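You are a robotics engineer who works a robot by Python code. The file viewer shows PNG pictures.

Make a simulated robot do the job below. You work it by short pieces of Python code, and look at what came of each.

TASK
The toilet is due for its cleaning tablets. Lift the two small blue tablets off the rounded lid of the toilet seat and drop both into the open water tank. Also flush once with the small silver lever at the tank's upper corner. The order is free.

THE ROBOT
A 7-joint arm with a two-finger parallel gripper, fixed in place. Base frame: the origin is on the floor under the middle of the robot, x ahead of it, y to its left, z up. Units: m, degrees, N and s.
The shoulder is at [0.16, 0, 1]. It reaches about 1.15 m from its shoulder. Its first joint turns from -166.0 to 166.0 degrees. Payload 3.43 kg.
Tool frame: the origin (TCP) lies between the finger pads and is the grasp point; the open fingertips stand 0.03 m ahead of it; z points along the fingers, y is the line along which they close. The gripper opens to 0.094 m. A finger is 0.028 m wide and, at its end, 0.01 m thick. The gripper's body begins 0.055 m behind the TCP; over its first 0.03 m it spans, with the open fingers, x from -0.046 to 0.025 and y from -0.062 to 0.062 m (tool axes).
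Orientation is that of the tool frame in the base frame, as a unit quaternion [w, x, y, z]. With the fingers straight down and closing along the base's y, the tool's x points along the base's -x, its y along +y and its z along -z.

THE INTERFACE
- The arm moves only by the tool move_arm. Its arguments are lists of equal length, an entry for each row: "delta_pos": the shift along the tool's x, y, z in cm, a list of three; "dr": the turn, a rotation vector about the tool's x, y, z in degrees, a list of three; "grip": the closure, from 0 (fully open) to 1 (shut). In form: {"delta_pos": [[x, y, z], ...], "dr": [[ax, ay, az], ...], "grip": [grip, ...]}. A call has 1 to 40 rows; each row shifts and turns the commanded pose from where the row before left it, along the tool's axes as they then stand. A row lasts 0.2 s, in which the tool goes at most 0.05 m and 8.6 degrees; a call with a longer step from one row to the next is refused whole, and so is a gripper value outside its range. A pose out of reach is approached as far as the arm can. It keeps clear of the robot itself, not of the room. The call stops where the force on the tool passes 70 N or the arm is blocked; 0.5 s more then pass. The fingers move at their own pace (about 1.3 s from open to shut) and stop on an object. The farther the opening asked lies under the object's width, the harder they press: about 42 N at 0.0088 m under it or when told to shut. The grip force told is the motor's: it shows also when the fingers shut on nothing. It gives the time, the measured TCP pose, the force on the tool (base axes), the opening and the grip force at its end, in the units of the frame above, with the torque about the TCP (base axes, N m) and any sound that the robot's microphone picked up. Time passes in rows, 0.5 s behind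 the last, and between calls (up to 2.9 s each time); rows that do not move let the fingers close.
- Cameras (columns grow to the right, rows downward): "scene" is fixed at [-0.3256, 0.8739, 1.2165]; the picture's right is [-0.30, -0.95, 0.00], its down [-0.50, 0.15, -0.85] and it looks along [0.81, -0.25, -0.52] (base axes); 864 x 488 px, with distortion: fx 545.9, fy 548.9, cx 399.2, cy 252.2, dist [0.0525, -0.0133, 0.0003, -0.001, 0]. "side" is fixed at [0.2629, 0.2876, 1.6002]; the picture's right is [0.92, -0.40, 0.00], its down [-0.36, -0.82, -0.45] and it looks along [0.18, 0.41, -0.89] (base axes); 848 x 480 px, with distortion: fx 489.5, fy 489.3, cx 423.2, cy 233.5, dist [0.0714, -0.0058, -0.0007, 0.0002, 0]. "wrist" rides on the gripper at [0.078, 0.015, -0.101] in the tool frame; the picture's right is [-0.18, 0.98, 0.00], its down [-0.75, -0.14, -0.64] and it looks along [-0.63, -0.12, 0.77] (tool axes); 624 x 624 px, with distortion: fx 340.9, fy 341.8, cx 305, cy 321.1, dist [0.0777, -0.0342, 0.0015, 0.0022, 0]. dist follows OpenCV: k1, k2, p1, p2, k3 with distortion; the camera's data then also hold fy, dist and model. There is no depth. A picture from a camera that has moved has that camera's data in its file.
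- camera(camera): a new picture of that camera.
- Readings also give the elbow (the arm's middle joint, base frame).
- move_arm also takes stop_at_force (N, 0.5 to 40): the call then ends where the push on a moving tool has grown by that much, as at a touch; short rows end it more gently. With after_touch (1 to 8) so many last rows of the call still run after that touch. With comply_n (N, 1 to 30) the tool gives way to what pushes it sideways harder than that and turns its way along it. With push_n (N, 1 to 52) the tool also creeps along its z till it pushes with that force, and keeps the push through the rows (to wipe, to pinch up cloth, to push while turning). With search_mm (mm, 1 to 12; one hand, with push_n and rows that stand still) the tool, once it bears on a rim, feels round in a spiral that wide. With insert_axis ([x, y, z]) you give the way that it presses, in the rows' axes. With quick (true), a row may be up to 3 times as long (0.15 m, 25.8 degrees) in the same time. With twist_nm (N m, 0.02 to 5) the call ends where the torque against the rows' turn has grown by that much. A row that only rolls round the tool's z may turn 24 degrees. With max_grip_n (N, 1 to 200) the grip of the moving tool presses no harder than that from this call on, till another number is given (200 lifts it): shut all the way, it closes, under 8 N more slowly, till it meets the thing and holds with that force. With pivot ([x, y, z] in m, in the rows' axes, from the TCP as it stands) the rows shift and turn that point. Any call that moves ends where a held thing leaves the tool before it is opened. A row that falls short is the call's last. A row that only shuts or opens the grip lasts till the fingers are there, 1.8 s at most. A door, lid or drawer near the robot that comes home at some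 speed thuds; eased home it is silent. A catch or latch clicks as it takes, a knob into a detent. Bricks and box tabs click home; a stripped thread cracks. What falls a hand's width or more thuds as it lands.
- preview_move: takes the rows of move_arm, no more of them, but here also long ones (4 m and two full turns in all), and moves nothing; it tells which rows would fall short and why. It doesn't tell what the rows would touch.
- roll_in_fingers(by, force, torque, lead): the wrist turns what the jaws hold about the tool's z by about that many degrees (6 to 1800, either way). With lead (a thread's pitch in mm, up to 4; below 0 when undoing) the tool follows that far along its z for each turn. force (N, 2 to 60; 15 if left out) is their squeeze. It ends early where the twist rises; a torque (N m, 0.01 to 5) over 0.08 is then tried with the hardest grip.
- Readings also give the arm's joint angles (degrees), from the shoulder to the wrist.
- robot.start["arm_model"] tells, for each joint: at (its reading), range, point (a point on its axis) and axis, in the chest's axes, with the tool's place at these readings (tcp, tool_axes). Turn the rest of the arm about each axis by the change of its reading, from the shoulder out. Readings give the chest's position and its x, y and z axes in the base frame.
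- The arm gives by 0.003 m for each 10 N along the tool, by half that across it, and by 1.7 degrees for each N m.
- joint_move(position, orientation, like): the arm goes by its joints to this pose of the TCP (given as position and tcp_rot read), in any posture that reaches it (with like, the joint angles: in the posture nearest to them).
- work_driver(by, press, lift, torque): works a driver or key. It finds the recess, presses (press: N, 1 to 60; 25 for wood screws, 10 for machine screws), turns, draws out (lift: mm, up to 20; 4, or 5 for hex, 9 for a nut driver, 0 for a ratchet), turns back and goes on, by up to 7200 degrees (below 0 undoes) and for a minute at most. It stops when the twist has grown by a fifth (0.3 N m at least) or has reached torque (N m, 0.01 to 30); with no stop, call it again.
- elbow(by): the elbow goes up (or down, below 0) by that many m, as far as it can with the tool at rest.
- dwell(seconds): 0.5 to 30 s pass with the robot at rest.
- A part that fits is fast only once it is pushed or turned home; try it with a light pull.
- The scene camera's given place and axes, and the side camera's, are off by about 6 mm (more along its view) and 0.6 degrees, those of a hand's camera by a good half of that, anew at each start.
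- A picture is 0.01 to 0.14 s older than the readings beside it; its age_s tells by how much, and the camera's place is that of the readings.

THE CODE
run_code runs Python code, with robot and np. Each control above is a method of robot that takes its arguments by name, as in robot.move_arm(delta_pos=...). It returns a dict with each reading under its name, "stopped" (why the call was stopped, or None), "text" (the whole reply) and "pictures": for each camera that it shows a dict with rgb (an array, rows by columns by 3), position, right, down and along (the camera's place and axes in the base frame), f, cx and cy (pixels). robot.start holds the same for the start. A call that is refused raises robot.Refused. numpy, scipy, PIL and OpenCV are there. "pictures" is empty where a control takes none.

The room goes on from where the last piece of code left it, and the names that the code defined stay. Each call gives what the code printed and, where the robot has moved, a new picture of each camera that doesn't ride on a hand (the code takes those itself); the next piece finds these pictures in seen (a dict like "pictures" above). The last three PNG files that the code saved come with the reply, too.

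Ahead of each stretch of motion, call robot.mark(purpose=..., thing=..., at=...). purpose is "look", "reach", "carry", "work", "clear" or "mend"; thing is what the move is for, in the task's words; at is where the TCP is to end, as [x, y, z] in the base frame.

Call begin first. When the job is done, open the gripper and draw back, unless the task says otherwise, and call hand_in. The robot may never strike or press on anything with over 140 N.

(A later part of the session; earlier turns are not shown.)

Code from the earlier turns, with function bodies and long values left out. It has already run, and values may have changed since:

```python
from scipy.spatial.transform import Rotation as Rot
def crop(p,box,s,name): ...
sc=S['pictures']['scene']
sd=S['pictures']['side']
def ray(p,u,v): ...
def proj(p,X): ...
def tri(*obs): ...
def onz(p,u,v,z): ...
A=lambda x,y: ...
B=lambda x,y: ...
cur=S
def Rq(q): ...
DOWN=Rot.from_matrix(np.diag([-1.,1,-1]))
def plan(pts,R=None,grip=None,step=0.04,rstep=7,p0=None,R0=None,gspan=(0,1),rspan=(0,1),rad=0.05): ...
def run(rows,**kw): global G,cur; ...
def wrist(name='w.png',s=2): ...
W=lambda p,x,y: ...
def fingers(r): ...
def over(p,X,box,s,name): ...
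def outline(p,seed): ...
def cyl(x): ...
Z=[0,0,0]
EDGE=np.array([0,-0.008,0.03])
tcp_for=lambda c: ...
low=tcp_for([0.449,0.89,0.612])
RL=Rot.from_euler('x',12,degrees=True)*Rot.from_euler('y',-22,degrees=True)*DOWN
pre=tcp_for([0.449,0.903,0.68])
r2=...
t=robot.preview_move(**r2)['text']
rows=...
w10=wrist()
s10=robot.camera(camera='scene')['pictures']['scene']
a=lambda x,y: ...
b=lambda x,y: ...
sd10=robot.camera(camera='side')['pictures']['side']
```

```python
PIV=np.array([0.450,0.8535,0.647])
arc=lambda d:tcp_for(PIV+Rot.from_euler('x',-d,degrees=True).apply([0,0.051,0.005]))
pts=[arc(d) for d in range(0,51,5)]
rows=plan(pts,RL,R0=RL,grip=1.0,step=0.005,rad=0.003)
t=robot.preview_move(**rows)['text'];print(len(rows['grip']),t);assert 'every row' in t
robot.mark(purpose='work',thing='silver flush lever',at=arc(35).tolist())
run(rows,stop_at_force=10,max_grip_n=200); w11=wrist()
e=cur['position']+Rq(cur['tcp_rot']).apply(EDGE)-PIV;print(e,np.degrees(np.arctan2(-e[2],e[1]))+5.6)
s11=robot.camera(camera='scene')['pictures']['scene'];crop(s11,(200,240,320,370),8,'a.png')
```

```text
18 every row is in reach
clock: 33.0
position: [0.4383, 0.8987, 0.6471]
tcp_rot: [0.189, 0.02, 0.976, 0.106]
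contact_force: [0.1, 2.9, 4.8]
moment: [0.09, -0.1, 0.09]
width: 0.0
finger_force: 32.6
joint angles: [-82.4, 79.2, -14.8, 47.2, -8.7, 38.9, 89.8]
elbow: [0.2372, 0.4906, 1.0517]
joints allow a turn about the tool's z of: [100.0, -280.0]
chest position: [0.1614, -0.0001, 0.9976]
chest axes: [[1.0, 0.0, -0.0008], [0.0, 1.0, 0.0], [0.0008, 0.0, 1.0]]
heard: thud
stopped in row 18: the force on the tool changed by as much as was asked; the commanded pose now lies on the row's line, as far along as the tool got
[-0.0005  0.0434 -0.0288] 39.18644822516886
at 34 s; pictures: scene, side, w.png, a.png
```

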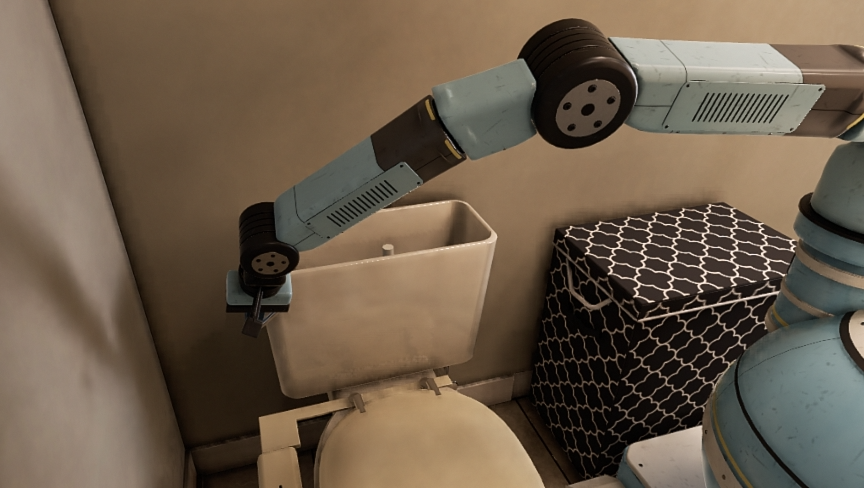

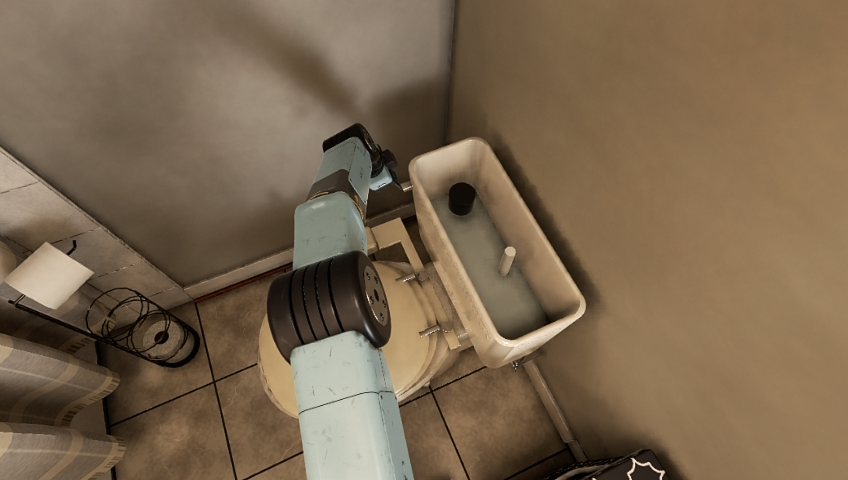

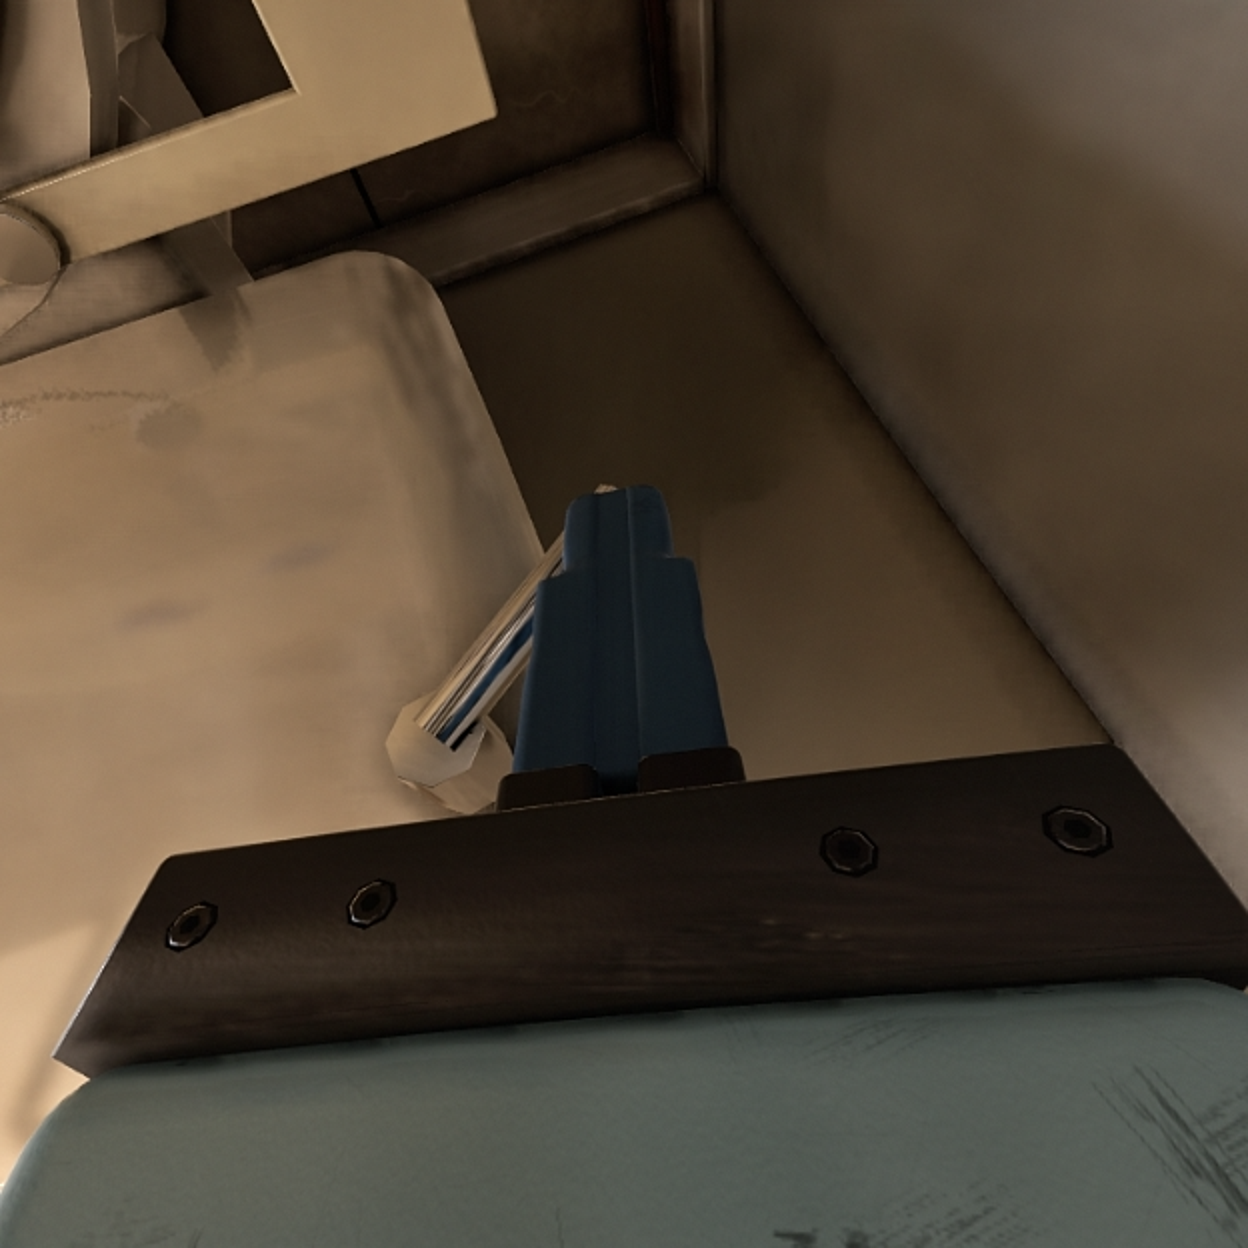

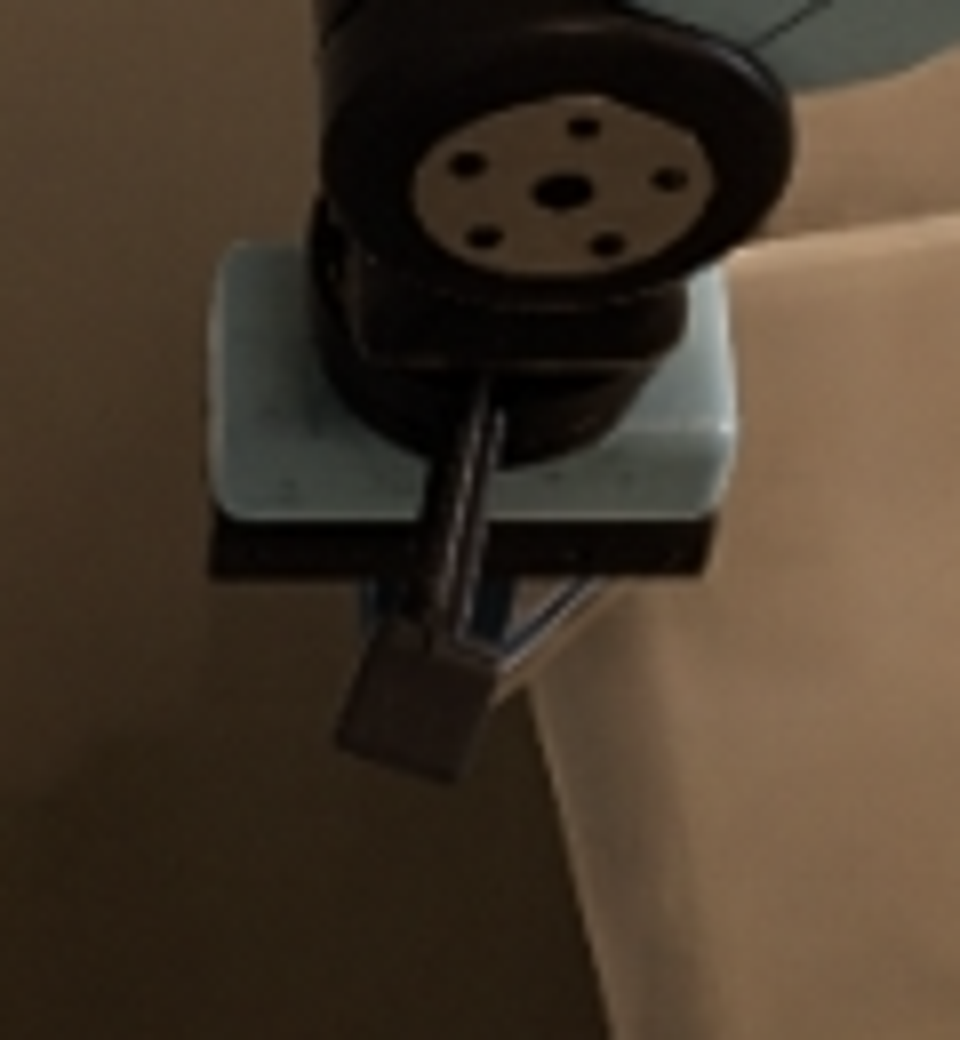

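```python
end=[0.34,0.80,0.84]
ra=plan([arc(d) for d in (30,20,10,0)],RL,R0=RL,grip=1.0,step=0.012,rad=0.003)
rb=plan([arc(0)+[-0.005,0,0.07],end],RL,R0=RL,p0=arc(0),grip=0.0,step=0.035,gspan=(0.15,0.75))
rows={k:ra[k]+rb[k] for k in ra}
t=robot.preview_move(**rows)['text'];assert 'every row' in t
robot.mark(purpose='clear',thing='silver flush lever',at=end)
run(rows); w12=wrist(s=1)
crop(robot.camera(camera='side')['pictures']['side'],(320,120,620,390),4,'b.png')
```

```text
clock: 38.8
position: [0.3414, 0.7989, 0.8396]
tcp_rot: [0.189, 0.021, 0.976, 0.105]
contact_force: [0.3, -0.1, -0.7]
moment: [0.0, -0.01, -0.01]
width: 0.094
finger_force: 0.1
joint angles: [-94.0, 51.2, -19.1, 82.2, -10.3, 34.1, 94.0]
elbow: [0.1427, 0.414, 1.2802]
joints allow a turn about the tool's z of: [120.0, -300.0]
chest position: [0.1613, -0.0001, 0.9976]
chest axes: [[1.0, 0.0, -0.0007], [0.0, 1.0, 0.0], [0.0007, 0.0, 1.0]]
at 39 s; pictures: scene, side, w.png, b.png
```

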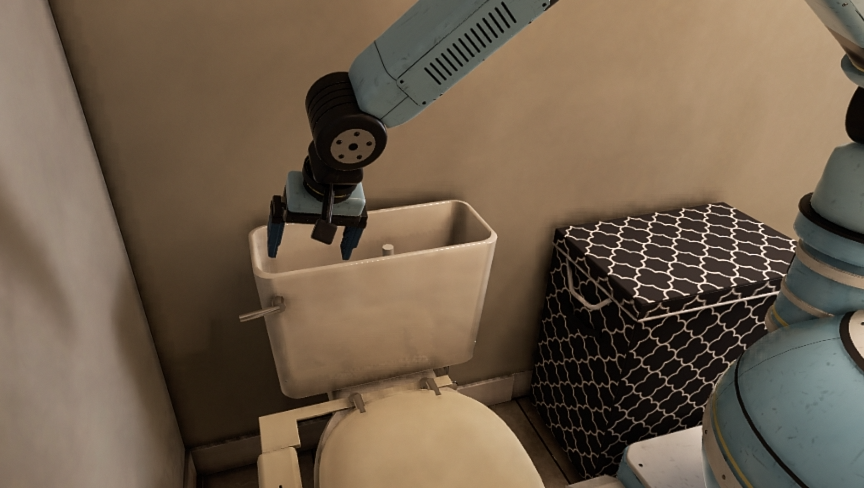

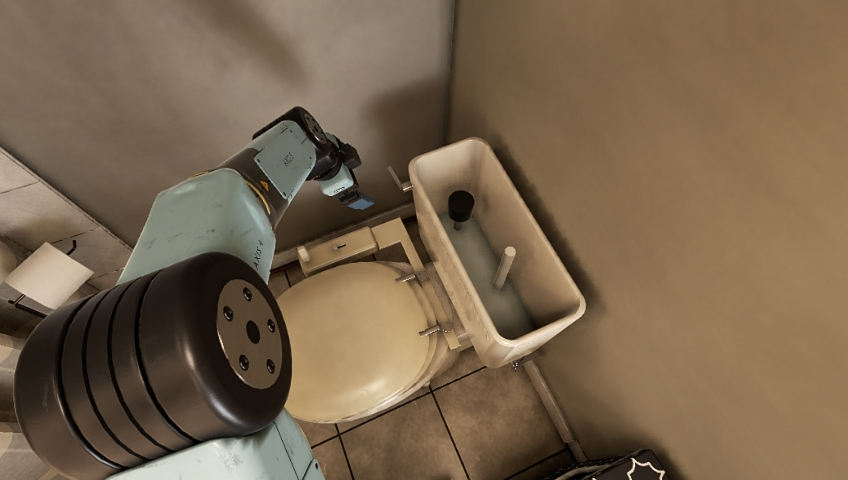

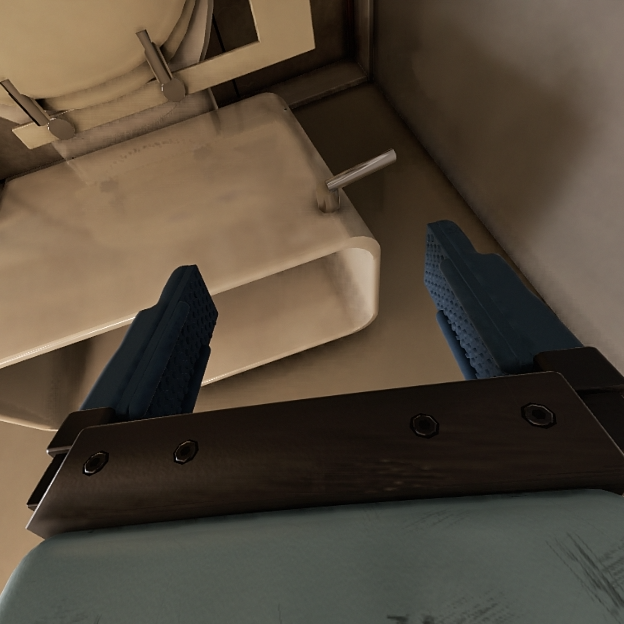

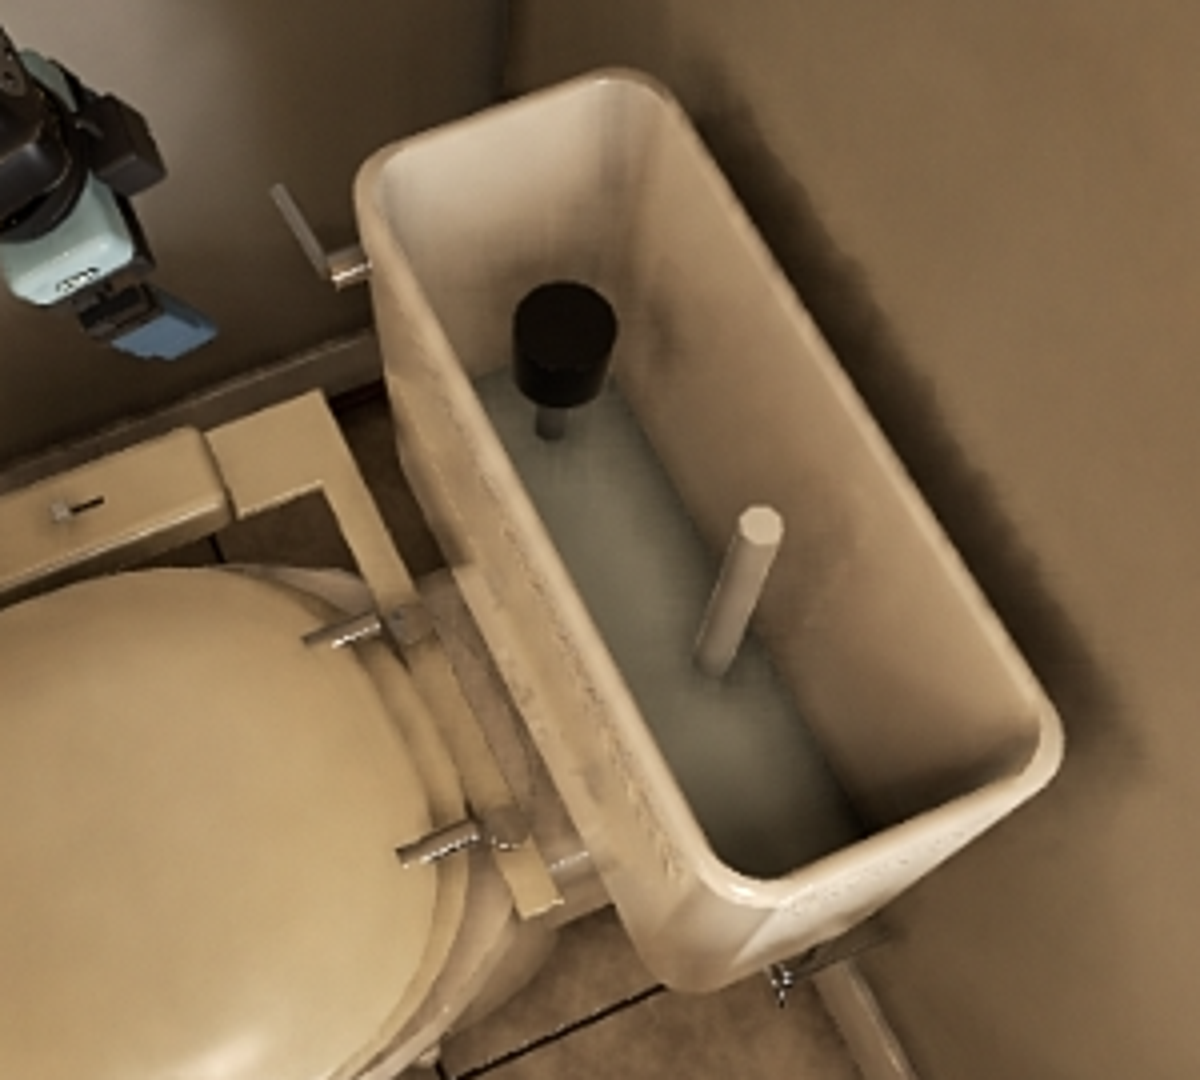

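Request:
hand_in()

```text
Handed in.
```

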